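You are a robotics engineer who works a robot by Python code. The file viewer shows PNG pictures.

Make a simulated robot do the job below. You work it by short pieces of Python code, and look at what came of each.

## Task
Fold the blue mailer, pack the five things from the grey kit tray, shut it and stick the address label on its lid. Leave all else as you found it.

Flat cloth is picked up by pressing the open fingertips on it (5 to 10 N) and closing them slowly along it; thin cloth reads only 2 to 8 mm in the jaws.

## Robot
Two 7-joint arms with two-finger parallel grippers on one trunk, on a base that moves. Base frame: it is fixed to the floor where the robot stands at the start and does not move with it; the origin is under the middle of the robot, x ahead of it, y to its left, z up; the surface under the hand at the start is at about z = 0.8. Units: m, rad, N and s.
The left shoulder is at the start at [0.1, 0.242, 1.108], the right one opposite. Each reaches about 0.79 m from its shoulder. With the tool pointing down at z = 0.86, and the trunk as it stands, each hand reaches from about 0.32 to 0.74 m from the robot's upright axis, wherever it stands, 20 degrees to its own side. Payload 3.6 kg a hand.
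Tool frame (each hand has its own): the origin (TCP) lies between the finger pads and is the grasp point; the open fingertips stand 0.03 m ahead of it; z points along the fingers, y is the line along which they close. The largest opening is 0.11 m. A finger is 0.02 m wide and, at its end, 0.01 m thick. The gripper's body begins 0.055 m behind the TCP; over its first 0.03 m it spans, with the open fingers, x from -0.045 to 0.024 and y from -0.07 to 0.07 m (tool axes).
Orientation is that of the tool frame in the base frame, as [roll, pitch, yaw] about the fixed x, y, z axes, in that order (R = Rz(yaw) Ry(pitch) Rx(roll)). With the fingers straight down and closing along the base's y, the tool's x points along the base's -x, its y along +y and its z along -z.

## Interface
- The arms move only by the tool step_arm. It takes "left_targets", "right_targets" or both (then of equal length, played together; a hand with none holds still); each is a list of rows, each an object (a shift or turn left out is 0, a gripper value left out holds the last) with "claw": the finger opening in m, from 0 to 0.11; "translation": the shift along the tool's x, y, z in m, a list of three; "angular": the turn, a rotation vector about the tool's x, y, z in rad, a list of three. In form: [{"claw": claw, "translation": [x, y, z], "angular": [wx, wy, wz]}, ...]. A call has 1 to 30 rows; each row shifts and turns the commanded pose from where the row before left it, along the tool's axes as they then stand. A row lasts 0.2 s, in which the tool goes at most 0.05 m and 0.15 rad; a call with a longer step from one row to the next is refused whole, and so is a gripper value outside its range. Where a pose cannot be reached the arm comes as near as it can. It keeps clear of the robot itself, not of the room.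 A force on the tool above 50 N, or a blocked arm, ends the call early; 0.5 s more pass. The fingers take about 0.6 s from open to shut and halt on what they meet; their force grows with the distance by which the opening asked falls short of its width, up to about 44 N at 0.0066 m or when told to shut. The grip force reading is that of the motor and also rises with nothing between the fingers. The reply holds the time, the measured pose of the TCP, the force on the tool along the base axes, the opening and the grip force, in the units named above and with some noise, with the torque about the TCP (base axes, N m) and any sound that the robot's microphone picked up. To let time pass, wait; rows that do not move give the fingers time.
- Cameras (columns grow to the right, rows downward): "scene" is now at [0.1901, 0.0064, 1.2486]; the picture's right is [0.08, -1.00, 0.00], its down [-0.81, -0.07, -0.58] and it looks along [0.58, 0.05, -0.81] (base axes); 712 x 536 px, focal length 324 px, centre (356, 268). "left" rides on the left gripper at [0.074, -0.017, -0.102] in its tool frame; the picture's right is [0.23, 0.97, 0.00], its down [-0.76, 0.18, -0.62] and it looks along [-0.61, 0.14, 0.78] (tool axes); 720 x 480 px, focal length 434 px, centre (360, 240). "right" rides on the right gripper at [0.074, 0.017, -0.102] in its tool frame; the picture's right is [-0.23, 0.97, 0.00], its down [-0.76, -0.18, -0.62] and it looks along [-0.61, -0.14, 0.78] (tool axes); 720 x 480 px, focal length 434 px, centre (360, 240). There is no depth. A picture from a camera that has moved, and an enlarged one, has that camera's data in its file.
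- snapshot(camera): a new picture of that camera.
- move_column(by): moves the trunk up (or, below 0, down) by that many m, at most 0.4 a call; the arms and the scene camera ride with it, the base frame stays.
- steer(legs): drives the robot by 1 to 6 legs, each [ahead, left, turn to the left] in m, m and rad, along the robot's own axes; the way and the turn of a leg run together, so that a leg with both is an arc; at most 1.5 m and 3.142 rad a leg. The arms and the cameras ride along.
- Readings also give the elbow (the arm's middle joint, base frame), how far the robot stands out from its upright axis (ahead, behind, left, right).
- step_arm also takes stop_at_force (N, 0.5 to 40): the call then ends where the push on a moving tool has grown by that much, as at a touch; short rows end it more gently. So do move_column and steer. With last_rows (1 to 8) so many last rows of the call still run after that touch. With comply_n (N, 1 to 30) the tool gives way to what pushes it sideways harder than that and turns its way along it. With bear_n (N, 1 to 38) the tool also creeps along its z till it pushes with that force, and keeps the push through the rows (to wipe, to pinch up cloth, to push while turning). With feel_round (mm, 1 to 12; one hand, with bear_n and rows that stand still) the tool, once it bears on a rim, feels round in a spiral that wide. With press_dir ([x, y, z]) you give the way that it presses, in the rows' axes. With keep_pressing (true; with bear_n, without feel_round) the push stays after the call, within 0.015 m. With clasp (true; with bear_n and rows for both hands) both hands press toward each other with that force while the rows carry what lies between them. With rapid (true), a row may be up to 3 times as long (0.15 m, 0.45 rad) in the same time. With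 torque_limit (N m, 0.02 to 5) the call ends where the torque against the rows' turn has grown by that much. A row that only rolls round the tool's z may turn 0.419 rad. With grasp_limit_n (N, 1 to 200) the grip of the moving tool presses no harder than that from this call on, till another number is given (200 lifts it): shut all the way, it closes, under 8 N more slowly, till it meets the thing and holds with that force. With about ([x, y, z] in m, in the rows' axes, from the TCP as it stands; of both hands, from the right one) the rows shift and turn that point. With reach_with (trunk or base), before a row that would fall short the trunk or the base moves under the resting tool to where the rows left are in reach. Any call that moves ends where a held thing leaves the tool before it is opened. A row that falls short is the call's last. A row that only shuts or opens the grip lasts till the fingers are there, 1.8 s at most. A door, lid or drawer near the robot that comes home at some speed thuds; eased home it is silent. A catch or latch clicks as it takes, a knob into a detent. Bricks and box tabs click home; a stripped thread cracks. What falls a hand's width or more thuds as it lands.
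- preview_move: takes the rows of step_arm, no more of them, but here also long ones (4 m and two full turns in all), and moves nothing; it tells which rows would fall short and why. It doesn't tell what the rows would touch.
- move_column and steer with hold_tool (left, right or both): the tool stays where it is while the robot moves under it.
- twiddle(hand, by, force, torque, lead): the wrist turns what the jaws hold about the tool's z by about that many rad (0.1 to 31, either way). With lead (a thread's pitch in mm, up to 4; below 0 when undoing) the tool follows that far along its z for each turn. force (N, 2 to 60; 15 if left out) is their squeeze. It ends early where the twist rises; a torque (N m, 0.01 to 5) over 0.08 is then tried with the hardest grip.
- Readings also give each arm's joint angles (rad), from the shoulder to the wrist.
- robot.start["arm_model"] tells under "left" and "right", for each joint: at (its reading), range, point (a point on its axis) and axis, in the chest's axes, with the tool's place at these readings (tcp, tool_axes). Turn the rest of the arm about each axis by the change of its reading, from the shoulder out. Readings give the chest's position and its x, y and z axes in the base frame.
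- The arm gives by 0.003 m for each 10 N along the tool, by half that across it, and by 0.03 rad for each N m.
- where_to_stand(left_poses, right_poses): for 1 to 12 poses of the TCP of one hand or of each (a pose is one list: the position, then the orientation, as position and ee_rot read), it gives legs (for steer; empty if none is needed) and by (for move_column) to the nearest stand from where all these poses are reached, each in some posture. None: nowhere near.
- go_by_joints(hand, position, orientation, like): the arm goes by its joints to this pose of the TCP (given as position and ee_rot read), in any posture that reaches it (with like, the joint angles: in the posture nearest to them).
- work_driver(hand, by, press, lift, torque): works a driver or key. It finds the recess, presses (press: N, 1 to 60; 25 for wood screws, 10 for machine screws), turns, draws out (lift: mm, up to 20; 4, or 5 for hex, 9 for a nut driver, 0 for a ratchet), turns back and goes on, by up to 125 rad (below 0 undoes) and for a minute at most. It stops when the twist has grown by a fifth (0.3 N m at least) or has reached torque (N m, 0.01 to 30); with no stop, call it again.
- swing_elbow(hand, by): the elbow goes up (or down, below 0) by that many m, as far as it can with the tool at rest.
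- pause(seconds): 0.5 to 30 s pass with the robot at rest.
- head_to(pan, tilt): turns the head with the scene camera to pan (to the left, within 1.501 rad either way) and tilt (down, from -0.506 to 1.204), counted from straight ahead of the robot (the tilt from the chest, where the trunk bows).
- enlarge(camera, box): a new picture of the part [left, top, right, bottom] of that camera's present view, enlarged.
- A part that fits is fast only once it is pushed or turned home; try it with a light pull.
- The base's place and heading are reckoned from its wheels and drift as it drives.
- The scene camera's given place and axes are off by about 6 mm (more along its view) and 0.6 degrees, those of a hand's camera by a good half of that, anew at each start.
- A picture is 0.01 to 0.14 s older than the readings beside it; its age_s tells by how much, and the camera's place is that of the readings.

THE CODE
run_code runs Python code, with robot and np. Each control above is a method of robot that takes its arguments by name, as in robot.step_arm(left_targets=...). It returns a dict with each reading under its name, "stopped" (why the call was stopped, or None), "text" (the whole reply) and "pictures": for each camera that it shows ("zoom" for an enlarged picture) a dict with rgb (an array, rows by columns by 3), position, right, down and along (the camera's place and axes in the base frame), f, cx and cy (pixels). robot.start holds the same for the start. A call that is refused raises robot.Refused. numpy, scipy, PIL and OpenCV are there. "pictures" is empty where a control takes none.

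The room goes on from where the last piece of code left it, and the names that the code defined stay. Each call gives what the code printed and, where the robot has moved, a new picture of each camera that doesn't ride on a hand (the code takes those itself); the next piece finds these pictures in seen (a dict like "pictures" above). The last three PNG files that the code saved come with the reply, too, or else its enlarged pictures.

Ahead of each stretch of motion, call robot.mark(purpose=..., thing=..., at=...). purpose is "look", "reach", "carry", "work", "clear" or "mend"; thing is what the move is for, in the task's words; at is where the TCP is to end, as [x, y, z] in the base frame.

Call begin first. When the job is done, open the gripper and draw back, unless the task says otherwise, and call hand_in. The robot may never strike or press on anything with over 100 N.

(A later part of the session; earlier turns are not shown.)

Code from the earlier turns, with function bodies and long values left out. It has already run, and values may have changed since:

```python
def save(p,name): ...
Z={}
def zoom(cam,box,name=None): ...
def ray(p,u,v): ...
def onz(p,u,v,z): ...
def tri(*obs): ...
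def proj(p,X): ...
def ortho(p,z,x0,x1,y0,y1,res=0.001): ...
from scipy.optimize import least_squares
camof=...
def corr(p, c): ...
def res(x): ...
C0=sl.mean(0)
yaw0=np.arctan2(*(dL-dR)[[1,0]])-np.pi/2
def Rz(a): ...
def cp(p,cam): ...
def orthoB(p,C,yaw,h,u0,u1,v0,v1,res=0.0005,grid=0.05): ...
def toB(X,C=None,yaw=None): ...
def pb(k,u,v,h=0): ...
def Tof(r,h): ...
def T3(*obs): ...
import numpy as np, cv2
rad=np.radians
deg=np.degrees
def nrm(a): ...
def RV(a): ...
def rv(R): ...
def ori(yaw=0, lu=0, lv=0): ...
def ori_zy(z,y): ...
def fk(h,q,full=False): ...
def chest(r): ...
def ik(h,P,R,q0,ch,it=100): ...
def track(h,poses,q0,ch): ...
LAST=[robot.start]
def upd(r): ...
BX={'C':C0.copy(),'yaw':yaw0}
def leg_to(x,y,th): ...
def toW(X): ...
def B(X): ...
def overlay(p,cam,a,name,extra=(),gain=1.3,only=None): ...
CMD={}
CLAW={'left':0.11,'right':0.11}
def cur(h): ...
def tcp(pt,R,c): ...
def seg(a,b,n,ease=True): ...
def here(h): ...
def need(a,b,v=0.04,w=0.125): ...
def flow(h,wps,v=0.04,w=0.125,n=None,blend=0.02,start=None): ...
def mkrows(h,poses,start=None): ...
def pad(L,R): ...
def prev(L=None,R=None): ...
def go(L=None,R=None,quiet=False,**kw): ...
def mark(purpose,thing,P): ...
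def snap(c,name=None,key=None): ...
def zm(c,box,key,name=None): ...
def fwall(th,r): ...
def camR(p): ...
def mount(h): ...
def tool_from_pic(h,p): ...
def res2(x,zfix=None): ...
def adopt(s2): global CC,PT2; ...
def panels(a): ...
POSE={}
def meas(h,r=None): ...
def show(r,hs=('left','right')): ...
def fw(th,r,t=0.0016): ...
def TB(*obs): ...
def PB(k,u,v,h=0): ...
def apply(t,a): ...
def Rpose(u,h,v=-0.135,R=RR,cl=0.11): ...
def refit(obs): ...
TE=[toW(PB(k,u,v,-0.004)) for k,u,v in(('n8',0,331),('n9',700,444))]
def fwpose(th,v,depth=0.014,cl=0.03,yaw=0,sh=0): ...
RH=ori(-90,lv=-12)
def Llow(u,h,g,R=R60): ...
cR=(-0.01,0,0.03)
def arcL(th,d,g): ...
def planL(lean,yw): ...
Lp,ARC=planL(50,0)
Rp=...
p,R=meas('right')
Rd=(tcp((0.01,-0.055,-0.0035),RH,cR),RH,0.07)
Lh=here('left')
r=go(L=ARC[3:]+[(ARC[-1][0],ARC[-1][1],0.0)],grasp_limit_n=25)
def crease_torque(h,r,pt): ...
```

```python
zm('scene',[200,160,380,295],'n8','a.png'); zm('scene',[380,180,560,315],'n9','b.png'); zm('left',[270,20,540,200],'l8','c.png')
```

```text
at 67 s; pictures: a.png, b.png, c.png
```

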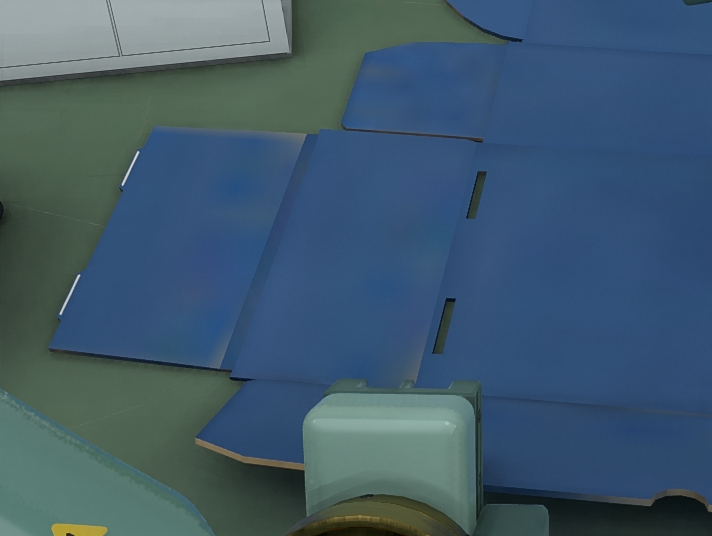

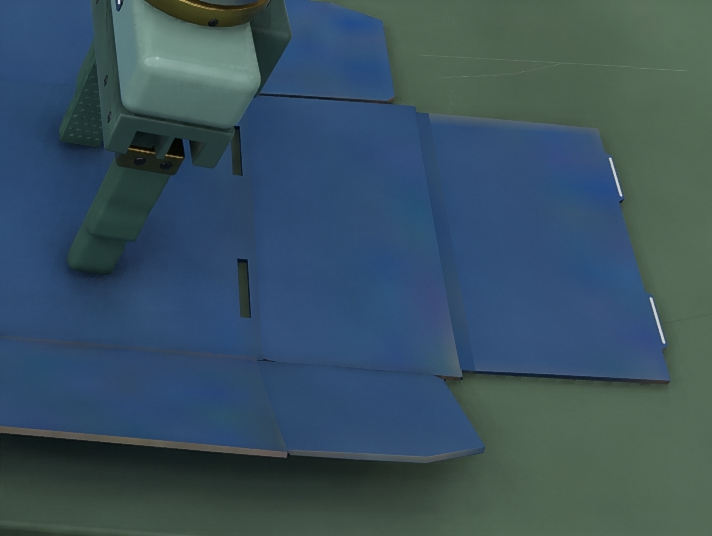

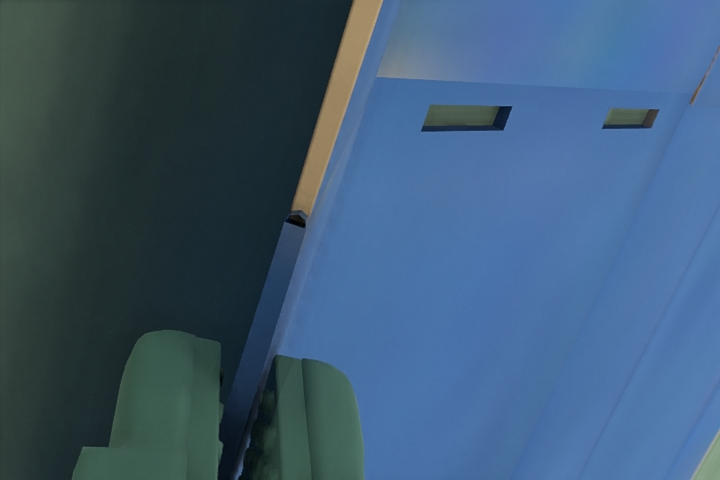

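```python
ANG={}
def fit(obs,free,commit=True,tilt=False):
    base=['x','y','yaw']+(['z','roll','pitch'] if tilt else [])
    fr=[f for f in free if f!='nopose']
    if 'nopose' in free: base=[]
    P={k:cp(Z[k],camof[k]) for k in {o[0] for o in obs}}
    def model(x):
        d=dict(zip(base+fr,x)); a=dict(ANG); a.update({k:d[k] for k in fr})
        R=Rz(rad(d.get('yaw',0)))@RV([rad(d.get('roll',0)),rad(d.get('pitch',0)),0]); t=np.array([d.get(k,0) for k in 'xyz'])/1000
        return d,a,R,t
    def f(x):
        d,a,R,t=model(x); pn=panels(a)
        return np.concatenate([proj(P[k],toW(R@pn[n][i]+t))-[u,v] for k,u,v,n,i in obs])
    s=least_squares(f,[0.]*len(base)+[float(ANG.get(k,0)) for k in fr],loss='soft_l1',f_scale=2)
    d,a,R,t=model(s.x); print({k:round(float(v),1) for k,v in d.items()},'res px',np.round(np.linalg.norm(f(s.x).reshape(-1,2),axis=1),1))
    if commit:
        ANG.update(a)
        if base: apply(t[:2],rad(d['yaw']))
    return d
ANG['F']=30
obs=[('n8',49,349,'iL',2),('n8',156,126,'iL',1),('n8',229,376,'oL',2),('n8',432,353,'slot1-1',2),('n8',456,298,'slot1-1',0),('n8',467,218,'slot11',1),('n8',487,171,'slot11',3),('n8',196,438,'FL',2),('n8',244,457,'FL',3),
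('n9',669,380,'iR',2),('n9',598,128,'iR',1),('n9',463,377,'oR',2),('n9',251,317,'slot-1-1',2),('n9',237,259,'slot-1-1',0),('n9',287,452,'F',2),('n9',484,449,'FR',2),('n9',427,457,'FR',3),
('l8',429,104,'slot1-1',2),('l8',421,131,'slot1-1',3),('l8',513,106,'slot1-1',1),('l8',504,130,'slot1-1',0),('l8',608,109,'slot11',1),('l8',653,128,'slot11',3),('l8',306,228,'F',1)]
fit(obs,['F','FL','FR'],commit=False,tilt=True); fit(obs,['F','FL','FR'])
print(BX,deg(BX['yaw']),[B(x) for x in TE]); 
for h in('left','right'): p,R=meas(h); print(p,p+R@[0,0,0.03],R.T)
```

```text
{'x': 14.9, 'y': -3.0, 'yaw': -5.1, 'z': -1.1, 'roll': 0.1, 'pitch': -0.2, 'F': 28.9, 'FL': 1.3, 'FR': -0.2} res px [4.9 3.6 4.3 2.5 2.3 2.3 2.3 0.2 0.2 3.9 5.3 3.1 1.5 0.7 0.2 1.4 0.6 2.7 0.9 2.1 0.9 3.3 1.4 2.4]
{'x': 13.8, 'y': -2.7, 'yaw': -5.1, 'F': 28.5, 'FL': 1.8, 'FR': 0.1} res px [4.3 4.3 3.9 2.9 3.  3.2 3.  2.1 2.4 1.5 3.8 1.8 1.4 0.4 1.7 0.6 1.7 5.2 3.4 4.  3.1 5.2 1.9 1.1]
{'C': array([ 0.4941, -0.1377,  0.8026]), 'yaw': np.float64(-0.27638222748867075)} -15.835535167525439 [array([-0.1783,  0.2761, -0.004 ]), array([-0.1675, -0.3012, -0.004 ])]
[-0.1641  0.0881  0.0486] [-0.1412  0.0901  0.0293] [[-0.0838  0.9965  0.0039]
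 [ 0.6417  0.051   0.7653]
 [ 0.7624  0.0666 -0.6437]]
[ 0.0033 -0.0502  0.0321] [ 0.0027 -0.0439  0.0028] [[-0.0829  0.9738  0.2116]
 [ 0.9964  0.0847  0.0001]
 [-0.0178  0.2108 -0.9774]]
at 67 s; pictures: none, as the robot has not moved
```

```python
CMD.pop('left',None); CLAW['left']=0.0053
VL=0.088
def onwall(th,tht,d,g):
    R=fwpose(tht,VL)[1]; a=rad(th); c=np.array([-0.0815-0.0815*np.cos(a)-0.0016*np.sin(a),0.0815*np.sin(a)-0.0016*np.cos(a)])
    t=c+d*np.array([np.cos(rad(tht)),-np.sin(rad(tht))]); return (tcp((t[0],VL,t[1]),R,(0,-g/2,0.03)),R,g)
Lp=flow('left',[onwall(26,34,0.018,0.012),onwall(26,30,0.030,0.012),onwall(27,30,0.042,0.010)],v=0.009,w=0.07,blend=0.003)
Lp=[(p,R,max(c,0.010)) for p,R,c in Lp]
Lp+= [fwpose(30,VL,0.042,0.0)]
aR=here('right'); Rp=seg(aR,(aR[0]+[0,0,-0.006],aR[1],aR[2]),2)
FOLD=[fwpose(t,VL,0.042,0.0) for t in(33,39,46,53,60,67,74,81,87,90)]
if prev(Lp+FOLD+[fwpose(t,VL,0.042,0.0) for t in(105,120)],Rp):
    mark('mend','blue mailer: deeper pinch on the front wall',Lp[-1][0])
    r=go([here('left')]+Lp+[Lp[-1]],Rp,grasp_limit_n=40)
    print(crease_torque('left',r,(-0.0815,0,0)))
    overlay(POSE['left'][2],'left',{'F':30},'a.png'); zm('scene',[200,150,540,406],'n7'); overlay(Z['n7'],'scene',{'F':30},'b.png')
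```

```text
preview: 19 rows: every row is in reach
t 69.2 stopped: None
  left B [-0.1429  0.0866  0.0353] F [-4.8  0.1  0.4] gap 0.0025 gf 44.1 q [ 1.57  0.45 -2.1   2.3   0.79 -2.17  1.22]
  right B [ 0.0024 -0.0498  0.0318] F [ 5.9 -0.6 16.1] gap 0.0693 gf 0.1 q [ 1.66  0.26 -1.66  1.17 -1.92  1.48 -1.17]
   stops so far : 2, the hardest at 68 N
   left err mm [-1.2 -1.4  1.4] deg [ 0.1 -0.5  0. ]
   right err mm [ 1.8 -0.9  9.9] deg [ 0.1 -0.3 -0.1]
[ 0.1013 -0.2087  0.1906]
at 69 s; pictures: scene, a.png, b.png
```

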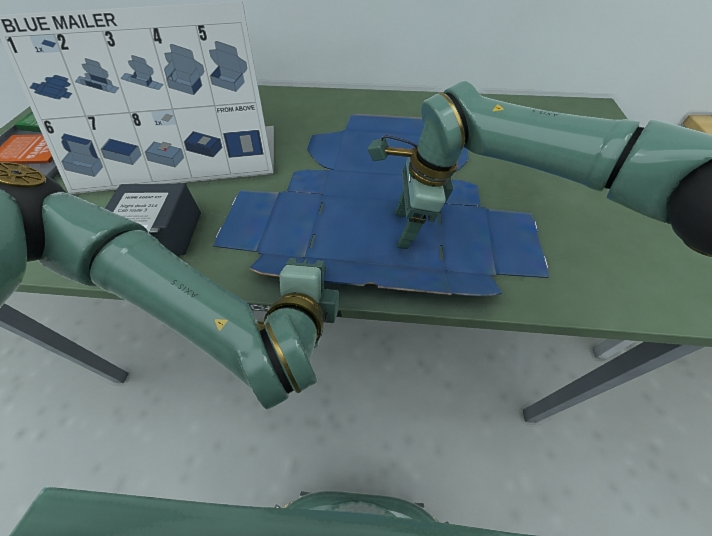

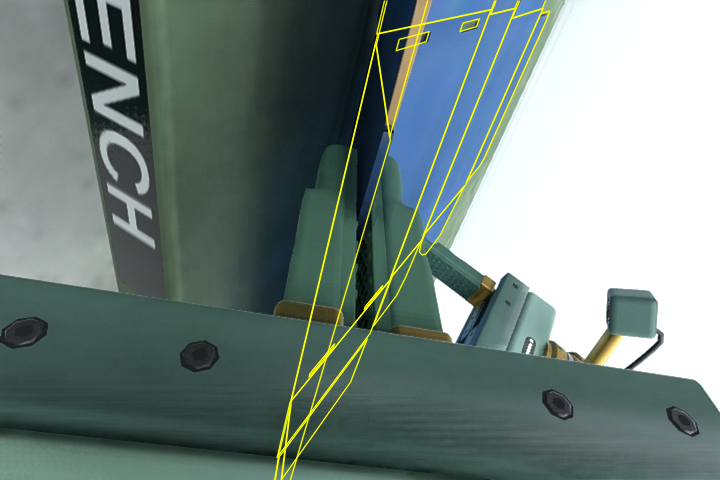

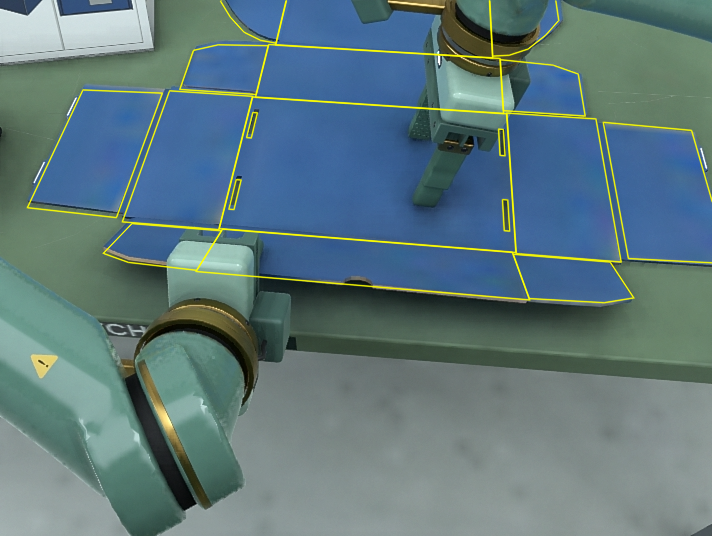

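```python
FOLD=[fwpose(t,VL,0.042,0.0) for t in(33,39,46,53,60,67,74,81,88,95,102,108,112,112,112,112)]
mark('work','blue mailer: fold front wall up',fwpose(90,VL,0.042,0)[0])
r=go(L=FOLD); print(crease_torque('left',r,(-0.0815,0,0)),r['right_wrist_force'])
overlay(POSE['left'][2],'left',{'F':112},'a.png')
r=go(L=[fwpose(t,VL,0.042,0.0) for t in(108,102,96,92,90,90,90,90)]); print(crease_torque('left',r,(-0.0815,0,0)),r['right_wrist_force'])
overlay(POSE['left'][2],'left',{'F':90},'b.png'); zm('scene',[200,130,540,386],'n7'); overlay(Z['n7'],'scene',{'F':90},'c.png')
```

```text
t 72.5 stopped: None
  left B [-0.0538  0.0866  0.0689] F [ 1.6 -4.5  5.5] gap 0.0028 gf 44.2 q [ 1.8   0.23 -1.81  1.1   2.6  -1.98 -0.12]
   left_mean force : [1.28, -4.06, 5.86]
   right_mean force : [0.38, 1.77, 16.73]
   stops so far : 2, the hardest at 68 N
   left err mm [ 1.7 -1.4  5.3] deg [-0.  -0.8 -0.3]
[ 0.8405 -0.1636 -0.5813] [0.9, 0.7, 16.3]
t 74.2 stopped: None
  left B [-0.081   0.0868  0.0742] F [-1.  -1.2  7.2] gap 0.0026 gf 44.6 q [ 1.87  0.44 -1.82  1.66  2.11 -1.61  0.09]
   left_mean force : [-1.81, -0.94, 7.78]
   right_mean force : [1.82, 1.64, 15.83]
   stops so far : 2, the hardest at 68 N
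   left err mm [ 0.5 -1.2  5.5] deg [-0.2 -0.2 -0.2]
[ 1.0302 -0.1573 -0.1119] [1.8, 1.4, 16.4]
at 74 s; pictures: scene, a.png, b.png, c.png
```

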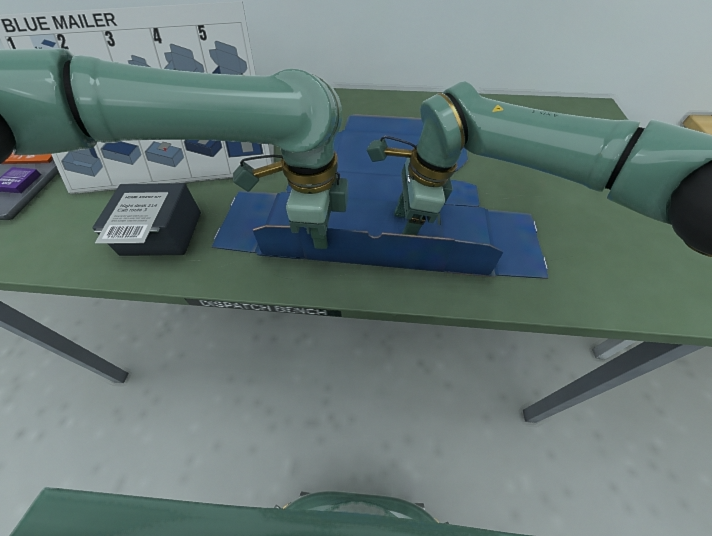

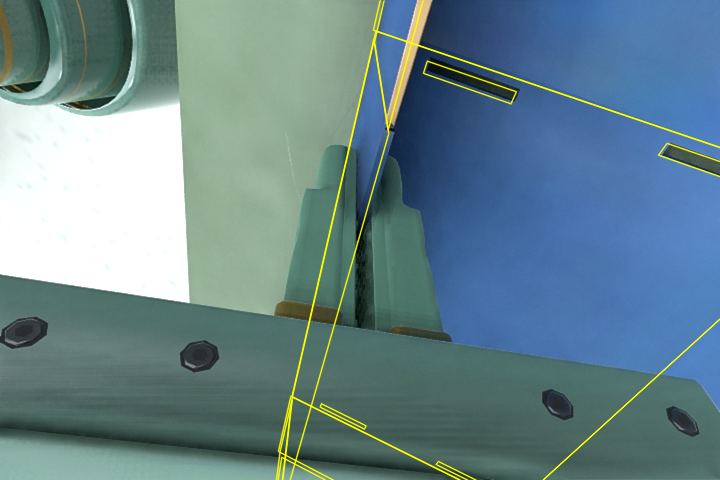

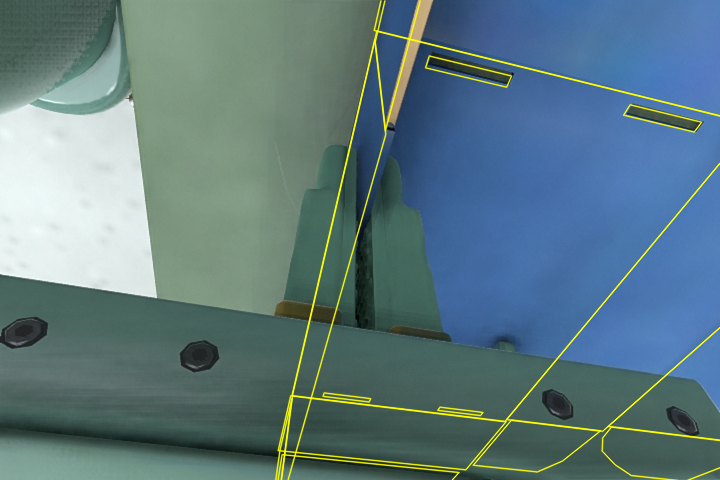

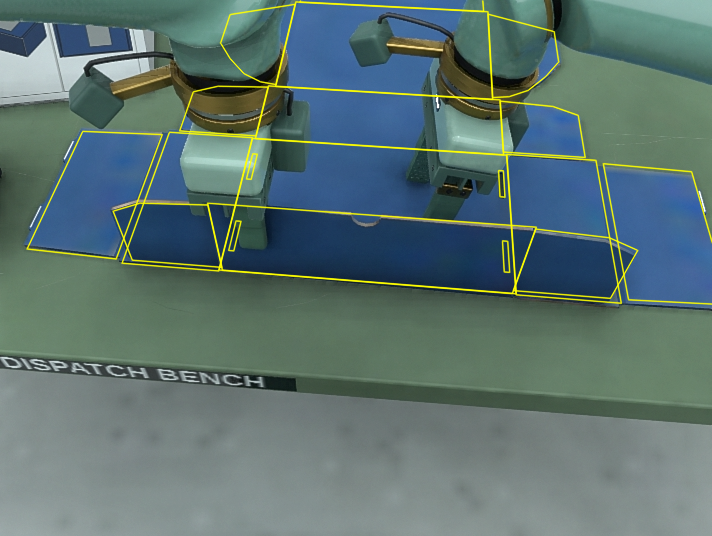

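```python
aL=here('left')
mark('clear','blue mailer: front wall',aL[0]+[0,0,0.003])
r=go(L=seg(aL,(aL[0]+[0,0,0.003],aL[1],0.09),4)+[(aL[0]+[0,0,0.003],aL[1],0.09)]*3)
overlay(POSE['left'][2],'left',{'F':90},'a.png'); zm('scene',[220,170,540,330],'n7'); overlay(Z['n7'],'scene',{'F':90},'b.png')
```

```text
t 77.9 stopped: None
  left B [-0.0808  0.0884  0.0729] F [-1.7 -0.2  0.9] gap 0.0899 gf 0.5 q [ 1.87  0.44 -1.82  1.66  2.11 -1.61  0.1 ]
   left_mean force : [-0.34, -0.36, 0.01]
   right_mean force : [-0.05, 0.69, 16.73]
   stops so far : 2, the hardest at 68 N
   left err mm [0.7 0.4 1.2] deg [-0.3  0.1  0.4]
at 78 s; pictures: scene, a.png, b.png
```

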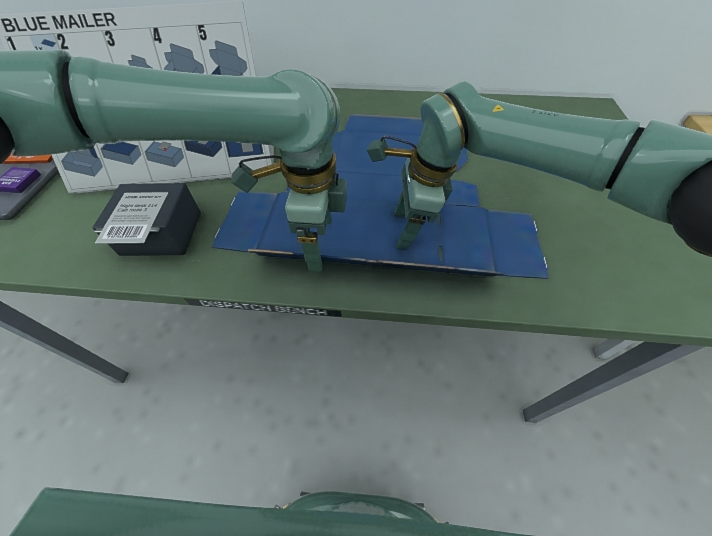

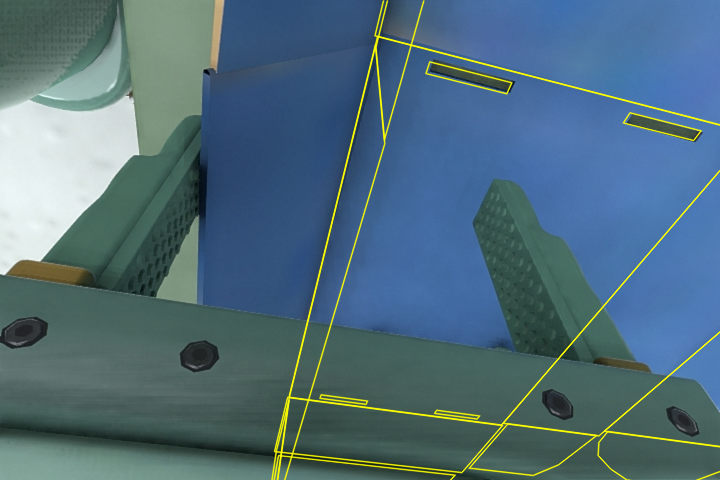

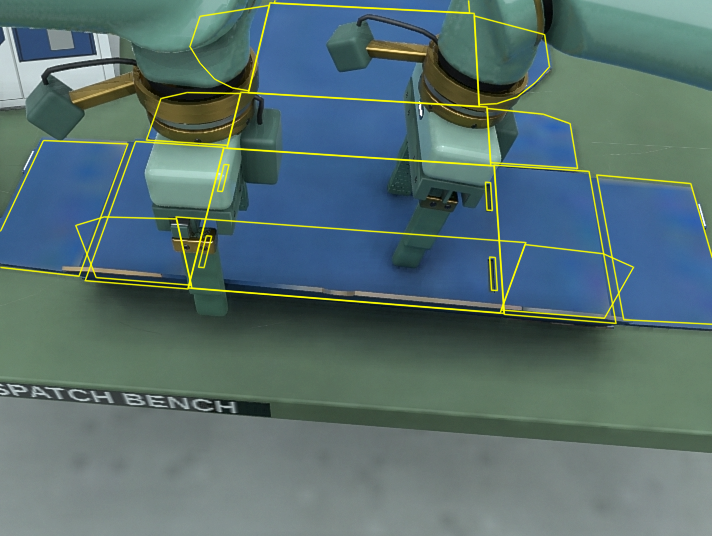

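```python
RV90=ori(-90)
def fpush(th,g,r=0.066,v=None,R=RV90):
    a=rad(th); t=np.array([-0.0815-r*np.cos(a)-0.002*np.sin(a),VL if v is None else v,r*np.sin(a)-0.002*np.cos(a)])
    return (tcp(t,R,(0,-g/2,0.03)),R,g)
RH=ori(-90,lv=-12)
Rp=flow('right',[(tcp((0.002,-0.047,0.012),RH,cR),RH,0.07),(tcp((0.055,-0.05,0.012),RH,cR),RH,0.07),(tcp((0.058,-0.05,0.0),RH,cR),RH,0.07),(tcp((0.058,-0.05,-0.010),RH,cR),RH,0.07)],v=0.018,blend=0.004)
Lp=[(tcp((-0.112,VL,0.047),RV90,(0,-0.04,0.03)),RV90,0.08),(tcp((-0.097,VL,0.056),RV90,(0,-0.035,0.03)),RV90,0.07),fpush(90,0.06,0.063)]+[fpush(t,0.05) for t in(102,114,126,137,145,150,150,150,150)]
BK=[fpush(t,g) for t,g in((144,0.05),(132,0.05),(118,0.06),(104,0.08),(90,0.10))]+[(tcp((-0.105,VL,0.055),RV90,(0,-0.055,0.03)),RV90,0.11)]+[(tcp((-0.125,VL,0.045),RV90,(0,-0.055,0.03)),RV90,0.11)]*3
if prev([here('left')]*len(Rp)+Lp+BK,Rp):
    mark('reach','blue mailer: hold base farther back',Rp[-1][0]); go(R=Rp)
    mark('work','blue mailer: crease the front wall',Lp[-1][0]); r=go(L=Lp); print(crease_torque('left',r,(-0.0815,0,0)),r['right_wrist_force'])
    overlay(POSE['left'][2],'left',{'F':150},'a.png')
    mark('clear','blue mailer: let the front wall settle',BK[-1][0]); r=go(L=BK)
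    snap('left','b.png','left5'); zm('scene',[220,170,540,330],'n7','c.png')
```

```text
preview: 28 rows: every row is in reach
t 79.7 stopped: None
  right B [ 0.0578 -0.0456  0.0322] F [ 0.6 -1.2 17.5] gap 0.0696 gf 0.1 q [ 1.66  0.07 -1.65  0.71 -1.86  1.52 -1.38]
   stops so far : 2, the hardest at 68 N
   right err mm [-0.2  0.9 10.8] deg [ 0.3 -0.1  0.1]
t 82.2 stopped: None
  left B [0.0002 0.0899 0.0696] F [-4.1  0.8  8.6] gap 0.0507 gf 2.5 q [ 1.8   0.29 -1.75  1.21  2.17 -1.69 -0.17]
   left_mean force : [-5.27, 3.26, 9.26]
   right_mean force : [3.68, -1.4, 16.39]
   stops so far : 2, the hardest at 68 N
   left err mm [0.5 1.9 4.9] deg [-0.3  0.5  0.3]
[ 0.6953 -0.8124  0.6641] [2.5, -0.3, 17.2]
t 84.3 stopped: None
  left B [-0.0691  0.088   0.0758] F [-0.6  0.2 -0.2] gap 0.1101 gf 0.0 q [ 1.86  0.42 -1.79  1.61  2.11 -1.64  0.08]
   left_mean force : [-0.54, -0.44, -0.57]
   right_mean force : [0.7, -0.58, 16.88]
   stops so far : 2, the hardest at 68 N
   left err mm [0.9 0.  0.8] deg [-0.2 -0.2  0.3]
at 84 s; pictures: scene, a.png, b.png, c.png
```

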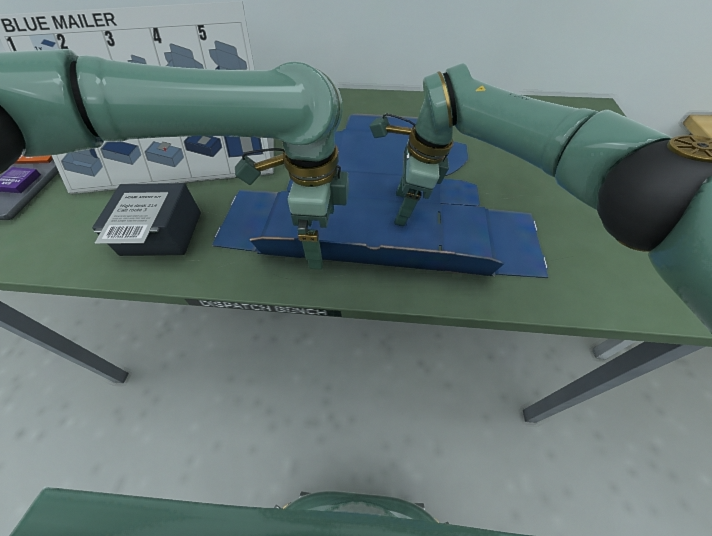

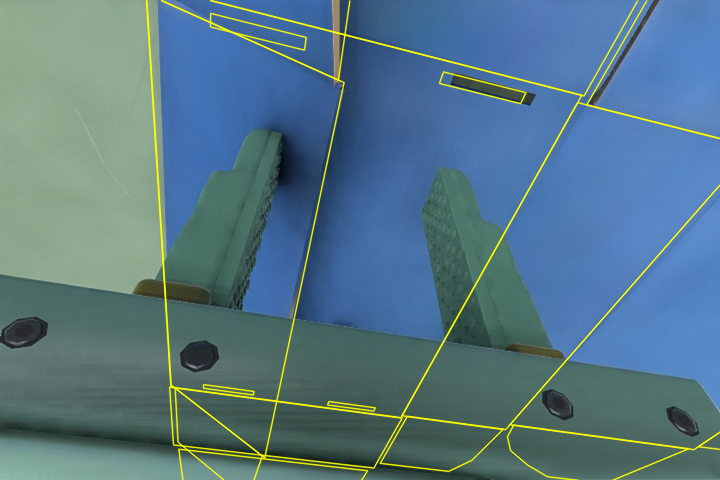

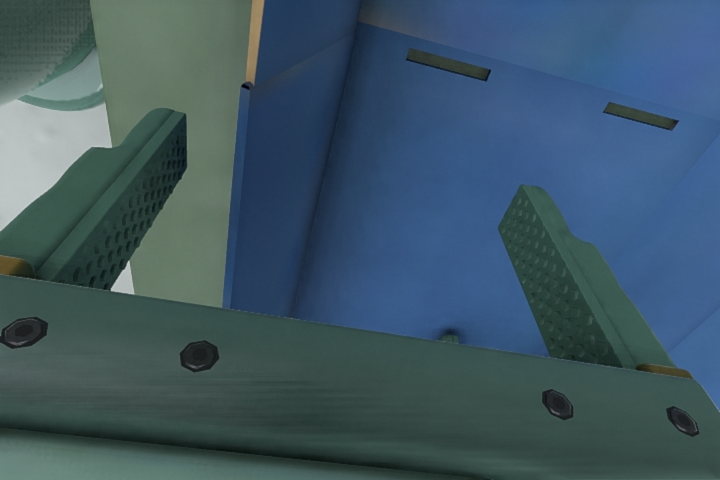

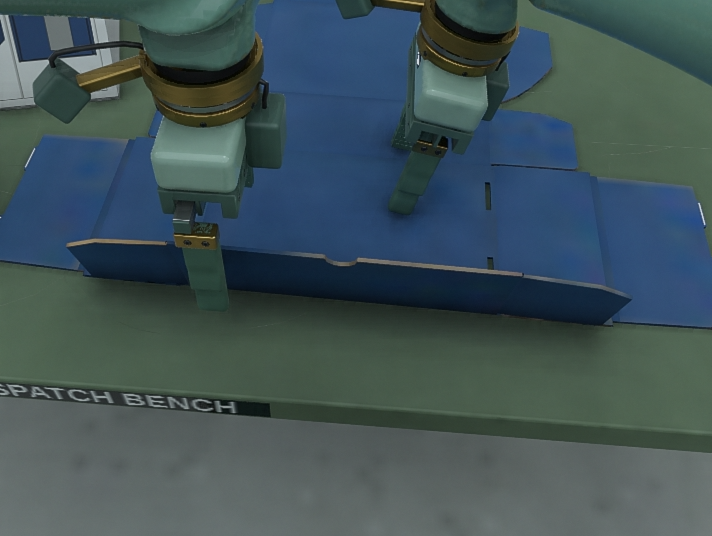

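```python
ANG['F']=75
obs=[('left5',252,86,'F',1),('left5',410,48,'slot1-1',2),('left5',406,60,'slot1-1',3),('left5',491,68,'slot1-1',1),('left5',487,81,'slot1-1',0),('left5',609,101,'slot11',1),('left5',679,120,'slot11',2),('left5',671,130,'slot11',3),
('n7',523,273,'F',2),('n7',632,298,'FR',2),('n7',66,243,'FL',2),('n7',43,137,'iL',1),('n7',692,186,'iR',1),('n7',486,182,'slot-11',3)]
fit(obs,['F','FL','FR'])
zm('left',[180,20,420,180],'l8','a.png')
```

```text
{'x': 1.8, 'y': 1.2, 'yaw': -1.0, 'F': 73.5, 'FL': -1.3, 'FR': -3.2} res px [0.9 1.3 1.2 1.4 0.6 0.6 0.8 0.9 1.7 0.4 0.1 2.8 1.  1.4]
at 84 s; pictures: a.png
```

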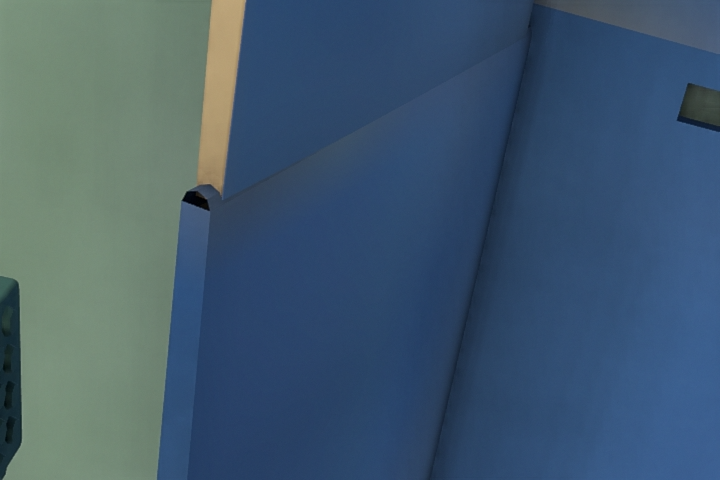

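```python
lib4='''
from matplotlib.path import Path as _P
'''
def gparts(h,g):
    s=1 if h=='right' else -1; P={}
    for t,n in((1,'+'),(-1,'-')):
        def yb(a,b): return tuple(sorted((t*(g/2+a),t*(g/2+b))))
        P['tip'+n]=((-.01,.01),yb(0,.0115),(-.002,.03)); P['fing'+n]=((-.01,.01),yb(0,.0165),(-.055,-.002)); P['brk'+n]=((-.028,.012),yb(.003,.022),(-.06,-.043))
    P['body']=((-.028,.024),(-.07,.07),(-.125,-.055)); P['motor']=((-.05,-.02),(-.03,.03),(-.11,-.058))
    P['wrist']=((-.045,.045),(-.045,.045),(-.17,-.125)); P['joint']=((-.06,.06),(-.06,.06),(-.25,-.17))
    P['cam']=((.062,.108),(s*.02-.023,s*.02+.023),(-.138,-.09))
    return {k:np.array(v) for k,v in P.items()}
def sdf(box,X):
    c=box.mean(1); hs=(box[:,1]-box[:,0])/2; q=np.abs(X-c)-hs
    return np.linalg.norm(np.maximum(q,0),axis=1)+np.minimum(q.max(1),0)
def samp(P,st=0.004):
    out=[]; c=P.mean(0)
    for a,b in zip(P,np.roll(P,-1,0)):
        n=max(2,int(np.linalg.norm(b-a)/st)); e=a+np.linspace(0,1,n)[:,None]*(b-a)
        m=max(2,int(max(np.linalg.norm(a-c),np.linalg.norm(b-c))/(2*st)))
        for f in np.linspace(0,1,m): out.append(c+f*(e-c))
    return np.vstack(out)
OBST={'printer':[np.array([[-0.105,0.335,0.072],[0.0,0.335,0.072],[0.0,0.47,0.072],[-0.105,0.47,0.072]]),np.array([[-0.105,0.335,0],[0.0,0.335,0],[0.0,0.335,0.072],[-0.105,0.335,0.072]])],
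      'card':[np.array([[0.129,0.228,0],[0.031,0.634,0],[0.09,0.65,0.29],[0.19,0.24,0.29]])]}
OBST={k:np.vstack([samp(p@Rz(yaw0).T+C0,0.008) for p in v]) for k,v in OBST.items()}
def corners(b): return np.array([[x,y,z] for x in b[0] for y in b[1] for z in b[2]])
def clear(h,pose,a=None,thr=0.008,M=None,other=None):
    p,R,g=pose; G=gparts(h,g); out=[]
    S={k:samp(v) for k,v in panels(ANG if a is None else {**ANG,**a}).items() if not k.startswith('slot')}
    if M is not None: S={k:v@M[0].T+M[1] for k,v in S.items()}
    S.update({k:B(v) for k,v in OBST.items()})
    if other is not None:
        oh='left' if h=='right' else 'right'
        for k,b in gparts(oh,other[2]).items():
            gr=np.stack(np.meshgrid(*[np.linspace(*b[i],5) for i in range(3)]),-1).reshape(-1,3); S['O:'+k]=gr@other[1].T+other[0]
    for k,X in S.items():
        Y=(X-p)@R; d={n:sdf(b,Y).min() for n,b in G.items()}
        out+=['%s/%s %.0f'%(n,k,v*1000) for n,v in d.items() if v<thr]
    for n,b in G.items():
        z=(corners(b)@R.T+p)[:,2].min()+0.002
        if z<thr: out.append('%s/table %.0f'%(n,z*1000))
    return out
x,y,th=LAST[0]['robot x, y, heading']; print(B([x,y,0]),deg(th-BX['yaw']),[B(x) for x in TE])
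def bpush(th,r,el,v=-0.118,yw=0,off=0.013):
    a=rad(th); R=RV([0,0,rad(yw)])@ori(-90,lv=-(90-el))
    t=np.array([0.0815+r*np.cos(a)+off*np.sin(a),v,r*np.sin(a)-off*np.cos(a)])
    return (tcp(t,R,(0,0,0.03)),R,0.0)
for th,r,el,yw in((14,0.17,20,0),(20,0.17,12,0),(30,0.17,6,0),(60,0.17,8,4),(85,0.17,12,8),(110,0.15,20,8),(130,0.135,30,6),(152,0.125,38,0)):
    ps=bpush(th,r,el,yw=yw); print(th,ps[0],clear('right',ps,{'B':th}))
    q,e,pts=ik('right',toW(ps[0]+[-0.18,0,0]),Rz(BX['yaw'])@ps[1],[1.5,0.6,-1.6,1.2,-1.0,1.5,-1.0],chest(LAST[0])); print('   ik',round(e,4),q.round(2))
```

```text
[-0.5996 -0.0297 -0.8026] 2.6409529170365005 [array([-0.1849,  0.2716, -0.004 ]), array([-0.1638, -0.3054, -0.004 ])]
14 [ 0.2496 -0.1462  0.0388] ['tip+/lid 5', 'tip-/lid 2', 'tip+/wR -4', 'fing+/wR -8', 'brk+/wR 4', 'tip-/wR -5', 'fing-/wR -7', 'brk-/wR 6']
   ik 0.0001 [ 1.39  0.35 -1.35  0.46 -1.    1.59 -2.28]
20 [ 0.2457 -0.1473  0.0522] ['tip+/lid 5', 'tip-/lid 4', 'tip+/wR -1', 'fing+/wR -7', 'brk+/wR 3', 'tip-/wR -4', 'fing-/wR -8', 'brk-/wR 5']
   ik 0.0001 [ 1.36  0.35 -1.3   0.42 -0.95  1.68 -2.37]
30 [ 0.2352 -0.1478  0.0769] ['tip+/lid 6', 'tip-/lid 5', 'tip+/wR 2', 'fing+/wR -1', 'brk+/wR 4', 'tip-/wR -2', 'fing-/wR -7', 'brk-/wR 5']
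   ik 0.0001 [ 1.32  0.45 -1.22  0.64 -0.88  1.6  -2.29]
60 [ 0.1798 -0.1476  0.1449] ['tip-/lid 5', 'tip+/wR 8', 'fing+/wR 7', 'tip-/wR -2', 'fing-/wR -5', 'brk-/wR 4']
   ik 0.0 [ 1.32  0.73 -1.19  1.23 -0.84  1.35 -1.97]
85 [ 0.1134 -0.1471  0.1745] ['tip-/lid 5', 'tip-/wR 1', 'fing-/wR -0', 'brk-/wR 4']
   ik 0.0002 [ 1.34  0.91 -1.21  1.59 -0.85  1.23 -1.79]
110 [ 0.0463 -0.1459  0.1557] ['tip-/lid 6', 'tip-/wR 0', 'fing-/wR 3']
   ik 0.0 [ 1.35  1.07 -1.29  1.91 -0.94  1.03 -1.6 ]
130 [ 0.0074 -0.1438  0.1268] ['tip-/lid 8', 'tip+/wR 8', 'tip-/wR 0', 'fing-/wR 8']
   ik 0.0 [ 1.43  1.15 -1.44  2.11 -1.15  0.88 -1.33]
152 [-0.0228 -0.1416  0.0886] ['tip+/wR 6', 'tip-/wR 1']
   ik 0.0 [ 1.5   1.18 -1.63  2.28 -1.49  0.7  -0.91]
at 84 s; pictures: none, as the robot has not moved
```

```python
R20=ori(-90,lv=-70)
aR=here('right'); pm=meas('right')[0]
Rp=flow('right',[(pm+[0,-0.005,0.03],aR[1],0.06),(tcp((0.05,-0.17,0.08),ori(-90,lv=-45),(0,0,0.03)),ori(-90,lv=-45),0.02),(tcp((0.045,-0.235,0.075),R20,(0,0,0.03)),R20,0.0)])
for ps in Rp[1:]: 
    c=clear('right',ps,other=here('left'))
    if c: print(c)
if prev(R=Rp):
    mark('reach','blue mailer: beside the lid',Rp[-1][0]); go(R=Rp)
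    mark('reach','blue mailer: beside the lid',Rp[-1][0]+[0.125,0,0])
    r=upd(robot.steer(legs=[[0.125,0,0]],hold_tool='left')); CMD.clear(); show(r)
    x,y,th=r['robot x, y, heading']; print(B([x,y,0]))
    overlay(POSE['left'][2],'left',{'F':73.5},'a.png'); overlay(POSE['right'][2],'right',{'F':73.5},'b.png')
```

```text
preview: 11 rows: every row is in reach
t 87.1 stopped: None
  right B [ 0.0429 -0.2623  0.0847] F [ 0.2 -0.2  0. ] gap 0.0 gf 31.1 q [ 1.35  0.68 -1.16  0.75 -1.19  1.74 -2.24]
   stops so far : 2, the hardest at 68 N
   right err mm [-2.1  0.9 -0.6] deg [ 0.2 -0.1 -0.1]
t 90.2 stopped: None
  left B [-0.0756  0.085   0.074 ] F [-1.3  0.9  0.3] gap 0.1101 gf 0.0 q [ 1.95  0.52 -1.88  2.13  2.02 -1.55  0.45]
  right B [ 0.1667 -0.2589  0.0864] F [1.  0.1 0.2] gap 0.0 gf 30.7 q [ 1.35  0.69 -1.15  0.76 -1.19  1.74 -2.23]
   stops so far : 2, the hardest at 68 N
[-0.4706 -0.0298 -0.8026]
at 90 s; pictures: scene, a.png, b.png
```

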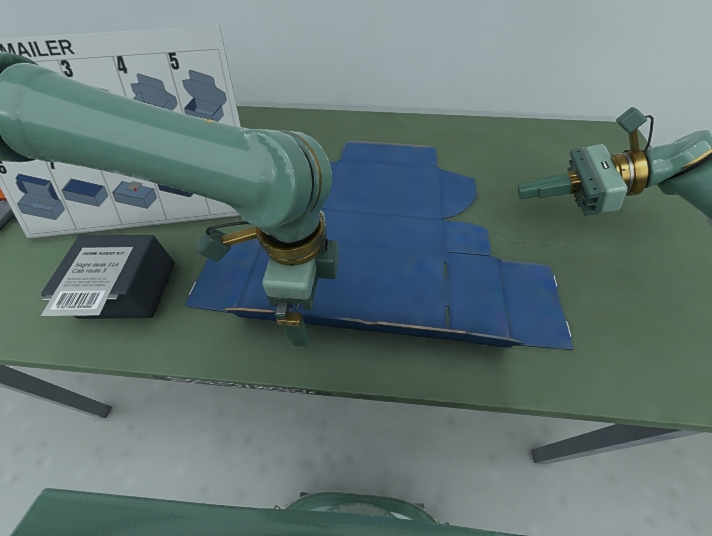

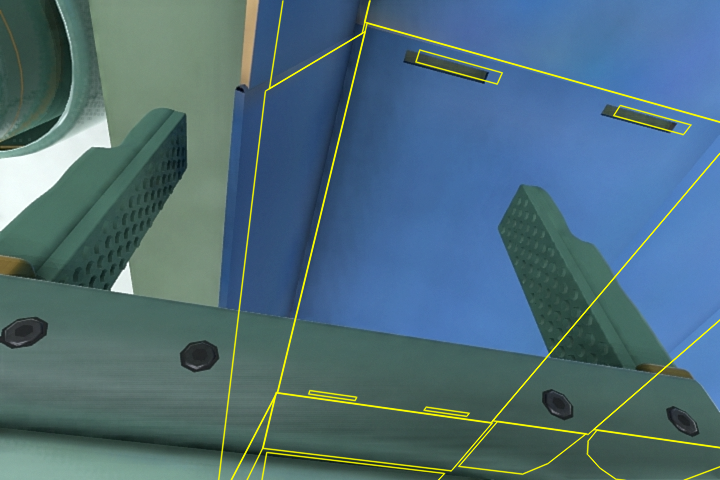

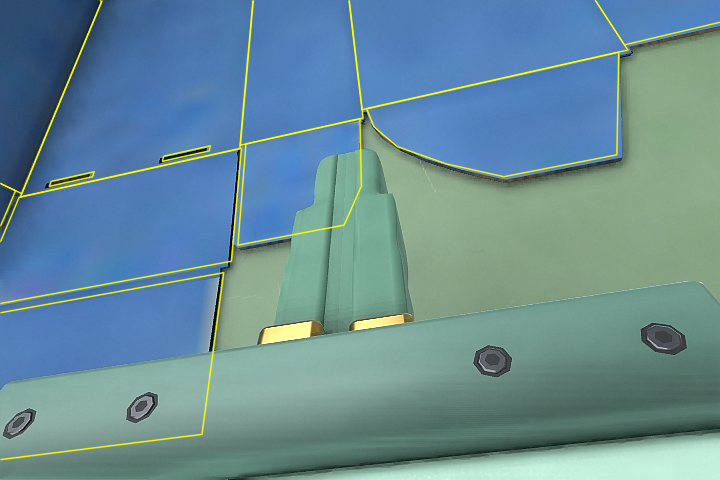

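```python
Z['left6']=POSE['left'][2]; camof['left6']='left'; Z['right6']=POSE['right'][2]; camof['right6']='right'
fit([('left6',246,91,'F',1),('left6',407,50,'slot1-1',2),('left6',403,62,'slot1-1',3),('left6',489,71,'slot1-1',1),('left6',485,84,'slot1-1',0),('left6',606,105,'slot11',1),('left6',677,124,'slot11',2),('right6',622,157,'wR',5),('right6',631,51,'lid',2),('right6',230,263,'oR',1),('right6',363,119,'B',2)],['F'])
VP=0.085
pin=(np.array([-0.084,VP,0.066]),RV90,0.0)
Lp=seg(here('left'),(pin[0],RV90,0.02),3)+[pin]
mark('reach','blue mailer: front wall',pin[0]); r=go(L=Lp,grasp_limit_n=200)
def carryL(du,dh,roll,yw,dv=0):
    Rr=RV([0,0,rad(yw)])@RV([-rad(roll),0,0]); c=np.array([-0.084,VP,0]); return (c+[du,dv,dh]+Rr@(pin[0]-c),Rr@RV90,0.0)
Lp=flow('left',[carryL(-0.02,0.035,3,0.5),carryL(-0.055,0.08,11,2)],v=0.018,w=0.04)
if prev(L=Lp):
    mark('carry','blue mailer: tilt it to free the lid',Lp[-1][0]); r=go(L=Lp)
    snap('right','a.png','right7'); zm('scene',[300,100,640,356],'n7','b.png')
```

```text
{'x': -3.6, 'y': -1.2, 'yaw': 0.4, 'F': 73.7} res px [ 3.2  0.8  0.9  2.2  0.3  2.9  3.3 11.5  9.6  3.1  4.9]
t 92.2 stopped: None
  left B [-0.084   0.0852  0.0675] F [-0.2  0.4  0.8] gap 0.0023 gf 43.9 q [ 1.94  0.52 -1.89  2.18  1.98 -1.54  0.48]
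   stops so far : 2, the hardest at 68 N
   left err mm [-0.   0.2  1.5] deg [-0.1 -0.2 -0. ]
preview: 7 rows: every row is in reach
t 94.0 stopped: None
  left B [-0.1391  0.0982  0.1473] F [ 0.3 -0.4 -0.5] gap 0.0023 gf 43.7 q [ 2.09  0.74 -1.75  2.45  2.12 -1.46  0.53]
   stops so far : 2, the hardest at 68 N
   left err mm [0.3 0.6 2.6] deg [ 0.1 -0.1  0.1]
at 94 s; pictures: scene, a.png, b.png
```

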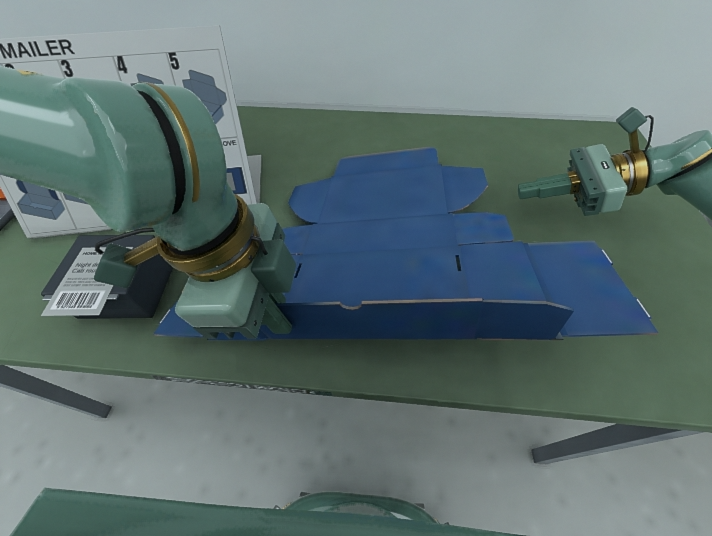

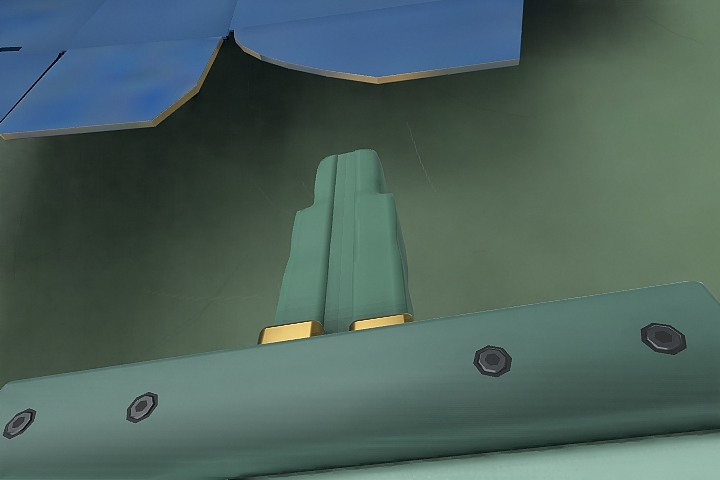

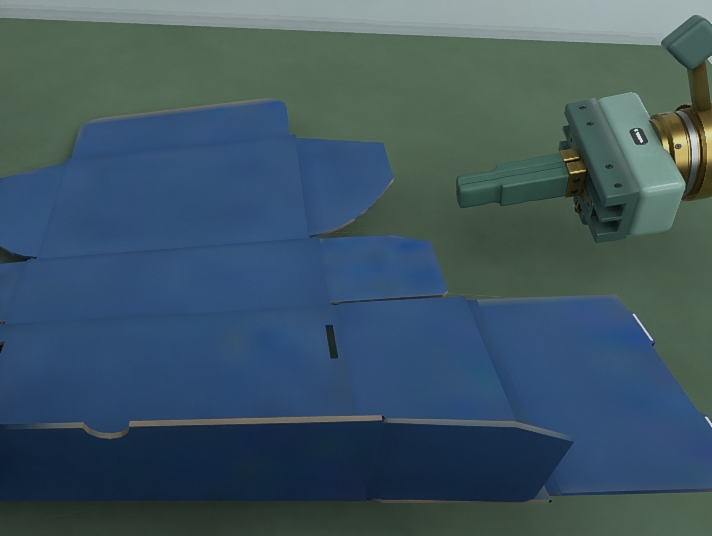

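```python
for n,o in(('wing near tip',(('right7',377,76),('n7',393,178))),('wing far tip',(('right7',520,60),('n7',383,142))),('lid hinge',(('right7',232,30),('n7',311,236))),('ear tip top',(('right7',153,121),('n7',430,240))),('ear tip bot',(('right7',0,132),('n7',446,292)))):
    print(n,TB(*o))
print(meas('right')[0])
Z['left7']=POSE['left'][2]; camof['left7']='left'; save(Z['left7'],'a.png')
```

```text
wing near tip (array([ 0.1819, -0.1793,  0.0737]), [0.0003, 0.0003])
wing far tip (array([ 0.2389, -0.1797,  0.0661]), [0.0002, 0.0002])
lid hinge (array([ 0.1118, -0.1103,  0.0682]), [0.0003, 0.0003])
ear tip top (array([ 0.0954, -0.192 ,  0.0882]), [0.0004, 0.0004])
ear tip bot (array([ 0.0363, -0.1903,  0.0979]), [0.0001, 0.0001])
[ 0.1687 -0.2587  0.0862]
at 94 s; pictures: a.png
```

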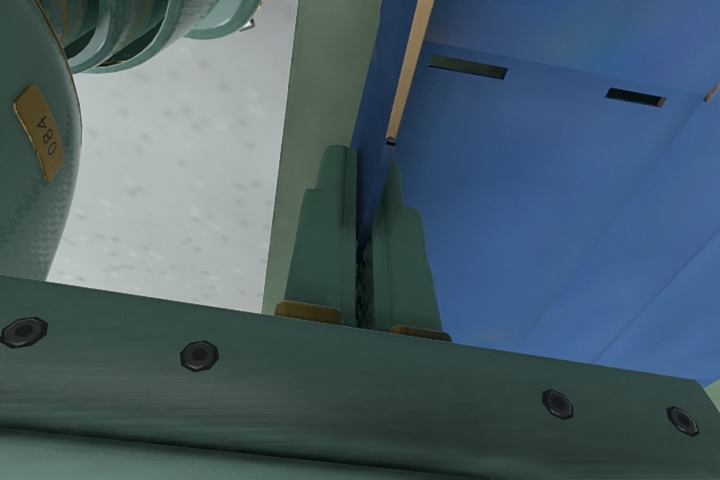

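```python
def Rtip(u,v,h,el,yw=0):
    R=RV([0,0,rad(yw)])@ori(-90,lv=-(90-el)); return (tcp((u,v,h),R,(0,0,0.03)),R,0.0)
Rp=flow('right',[Rtip(0.19,-0.205,0.053,17,2),Rtip(0.19,-0.112,0.035,17,2)],v=0.025,blend=0.008)
R2=seg(Rp[-1],Rtip(0.19,-0.112,0.048,8,2),7)
L2=flow('left',[carryL(-0.055,0.04,3,2),carryL(-0.055,-0.001,0,2)],n=7,v=0.02,w=0.05)
if prev([here('left')]*len(Rp)+L2,Rp+R2):
    mark('reach','blue mailer: under the lid',Rp[-1][0]); r=go(R=Rp)
    snap('right','a.png')
    mark('carry','blue mailer: set the front down',L2[-1][0]); r=go(L2,R2)
    c=np.array([-0.139,VP,0])+Rz(rad(2))@[0.0825,-VP,0]; apply(c[:2],rad(2))
    snap('right','b.png'); snap('left','c.png')
```

```text
preview: 14 rows: right hand would fall short: row 3 (row 3: the arm is stretched; short by 0.01 m and 0.0 rad; the last pose is in reach with the trunk moved by -0.1 m; with reach_with the robot looks for a place from which the rows are in reach)
at 94 s; pictures: scene
```

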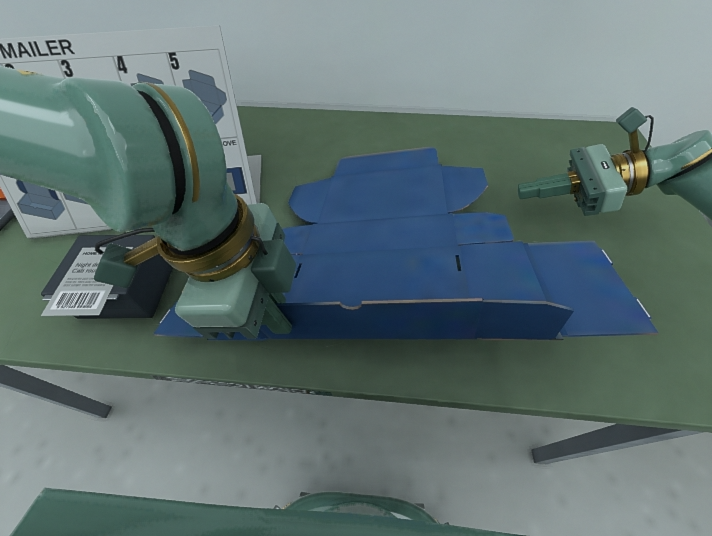

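```python
Rp=flow('right',[Rtip(0.182,-0.205,0.053,17,-4),Rtip(0.188,-0.114,0.035,17,-3)],v=0.025,blend=0.008)
R2=seg(Rp[-1],Rtip(0.188,-0.114,0.048,8,-2),7)
if prev([here('left')]*len(Rp)+L2,Rp+R2):
    mark('reach','blue mailer: under the lid',Rp[-1][0]); r=go(R=Rp)
    snap('right','a.png')
    mark('carry','blue mailer: set the front down',L2[-1][0]); r=go(L2,R2)
    c=np.array([-0.139,VP,0])+Rz(rad(2))@[0.0825,-VP,0]; apply(c[:2],rad(2))
    snap('right','b.png'); snap('left','c.png')
```

```text
preview: 13 rows: every row is in reach
t 95.9 stopped: None
  right B [ 0.187  -0.1417  0.0438] F [-0.4 -0.3  0.4] gap 0.0 gf 31.2 q [ 1.27  0.47 -1.09  0.74 -1.14  1.45 -2.1 ]
   stops so far : 2, the hardest at 68 N
   right err mm [0.5 1.  0. ] deg [ 0.1  0.1 -0. ]
t 97.9 stopped: None
  left B [-0.1386  0.084   0.0684] F [-0.4  0.7  2.2] gap 0.0023 gf 44.4 q [ 1.97  0.5  -1.92  2.36  1.92 -1.51  0.71]
  right B [ 0.1873 -0.1426  0.0524] F [ 0.1 -0.7 -1. ] gap 0.0 gf 31.0 q [ 1.27  0.39 -1.06  0.55 -1.08  1.64 -2.31]
   stops so far : 2, the hardest at 68 N
   left err mm [ 0.4 -1.   3.4] deg [-0.2 -0.2  0. ]
   right err mm [0.4 1.1 0.3] deg [-0.  -0.1  0.2]
at 98 s; pictures: scene, a.png, b.png, c.png
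```

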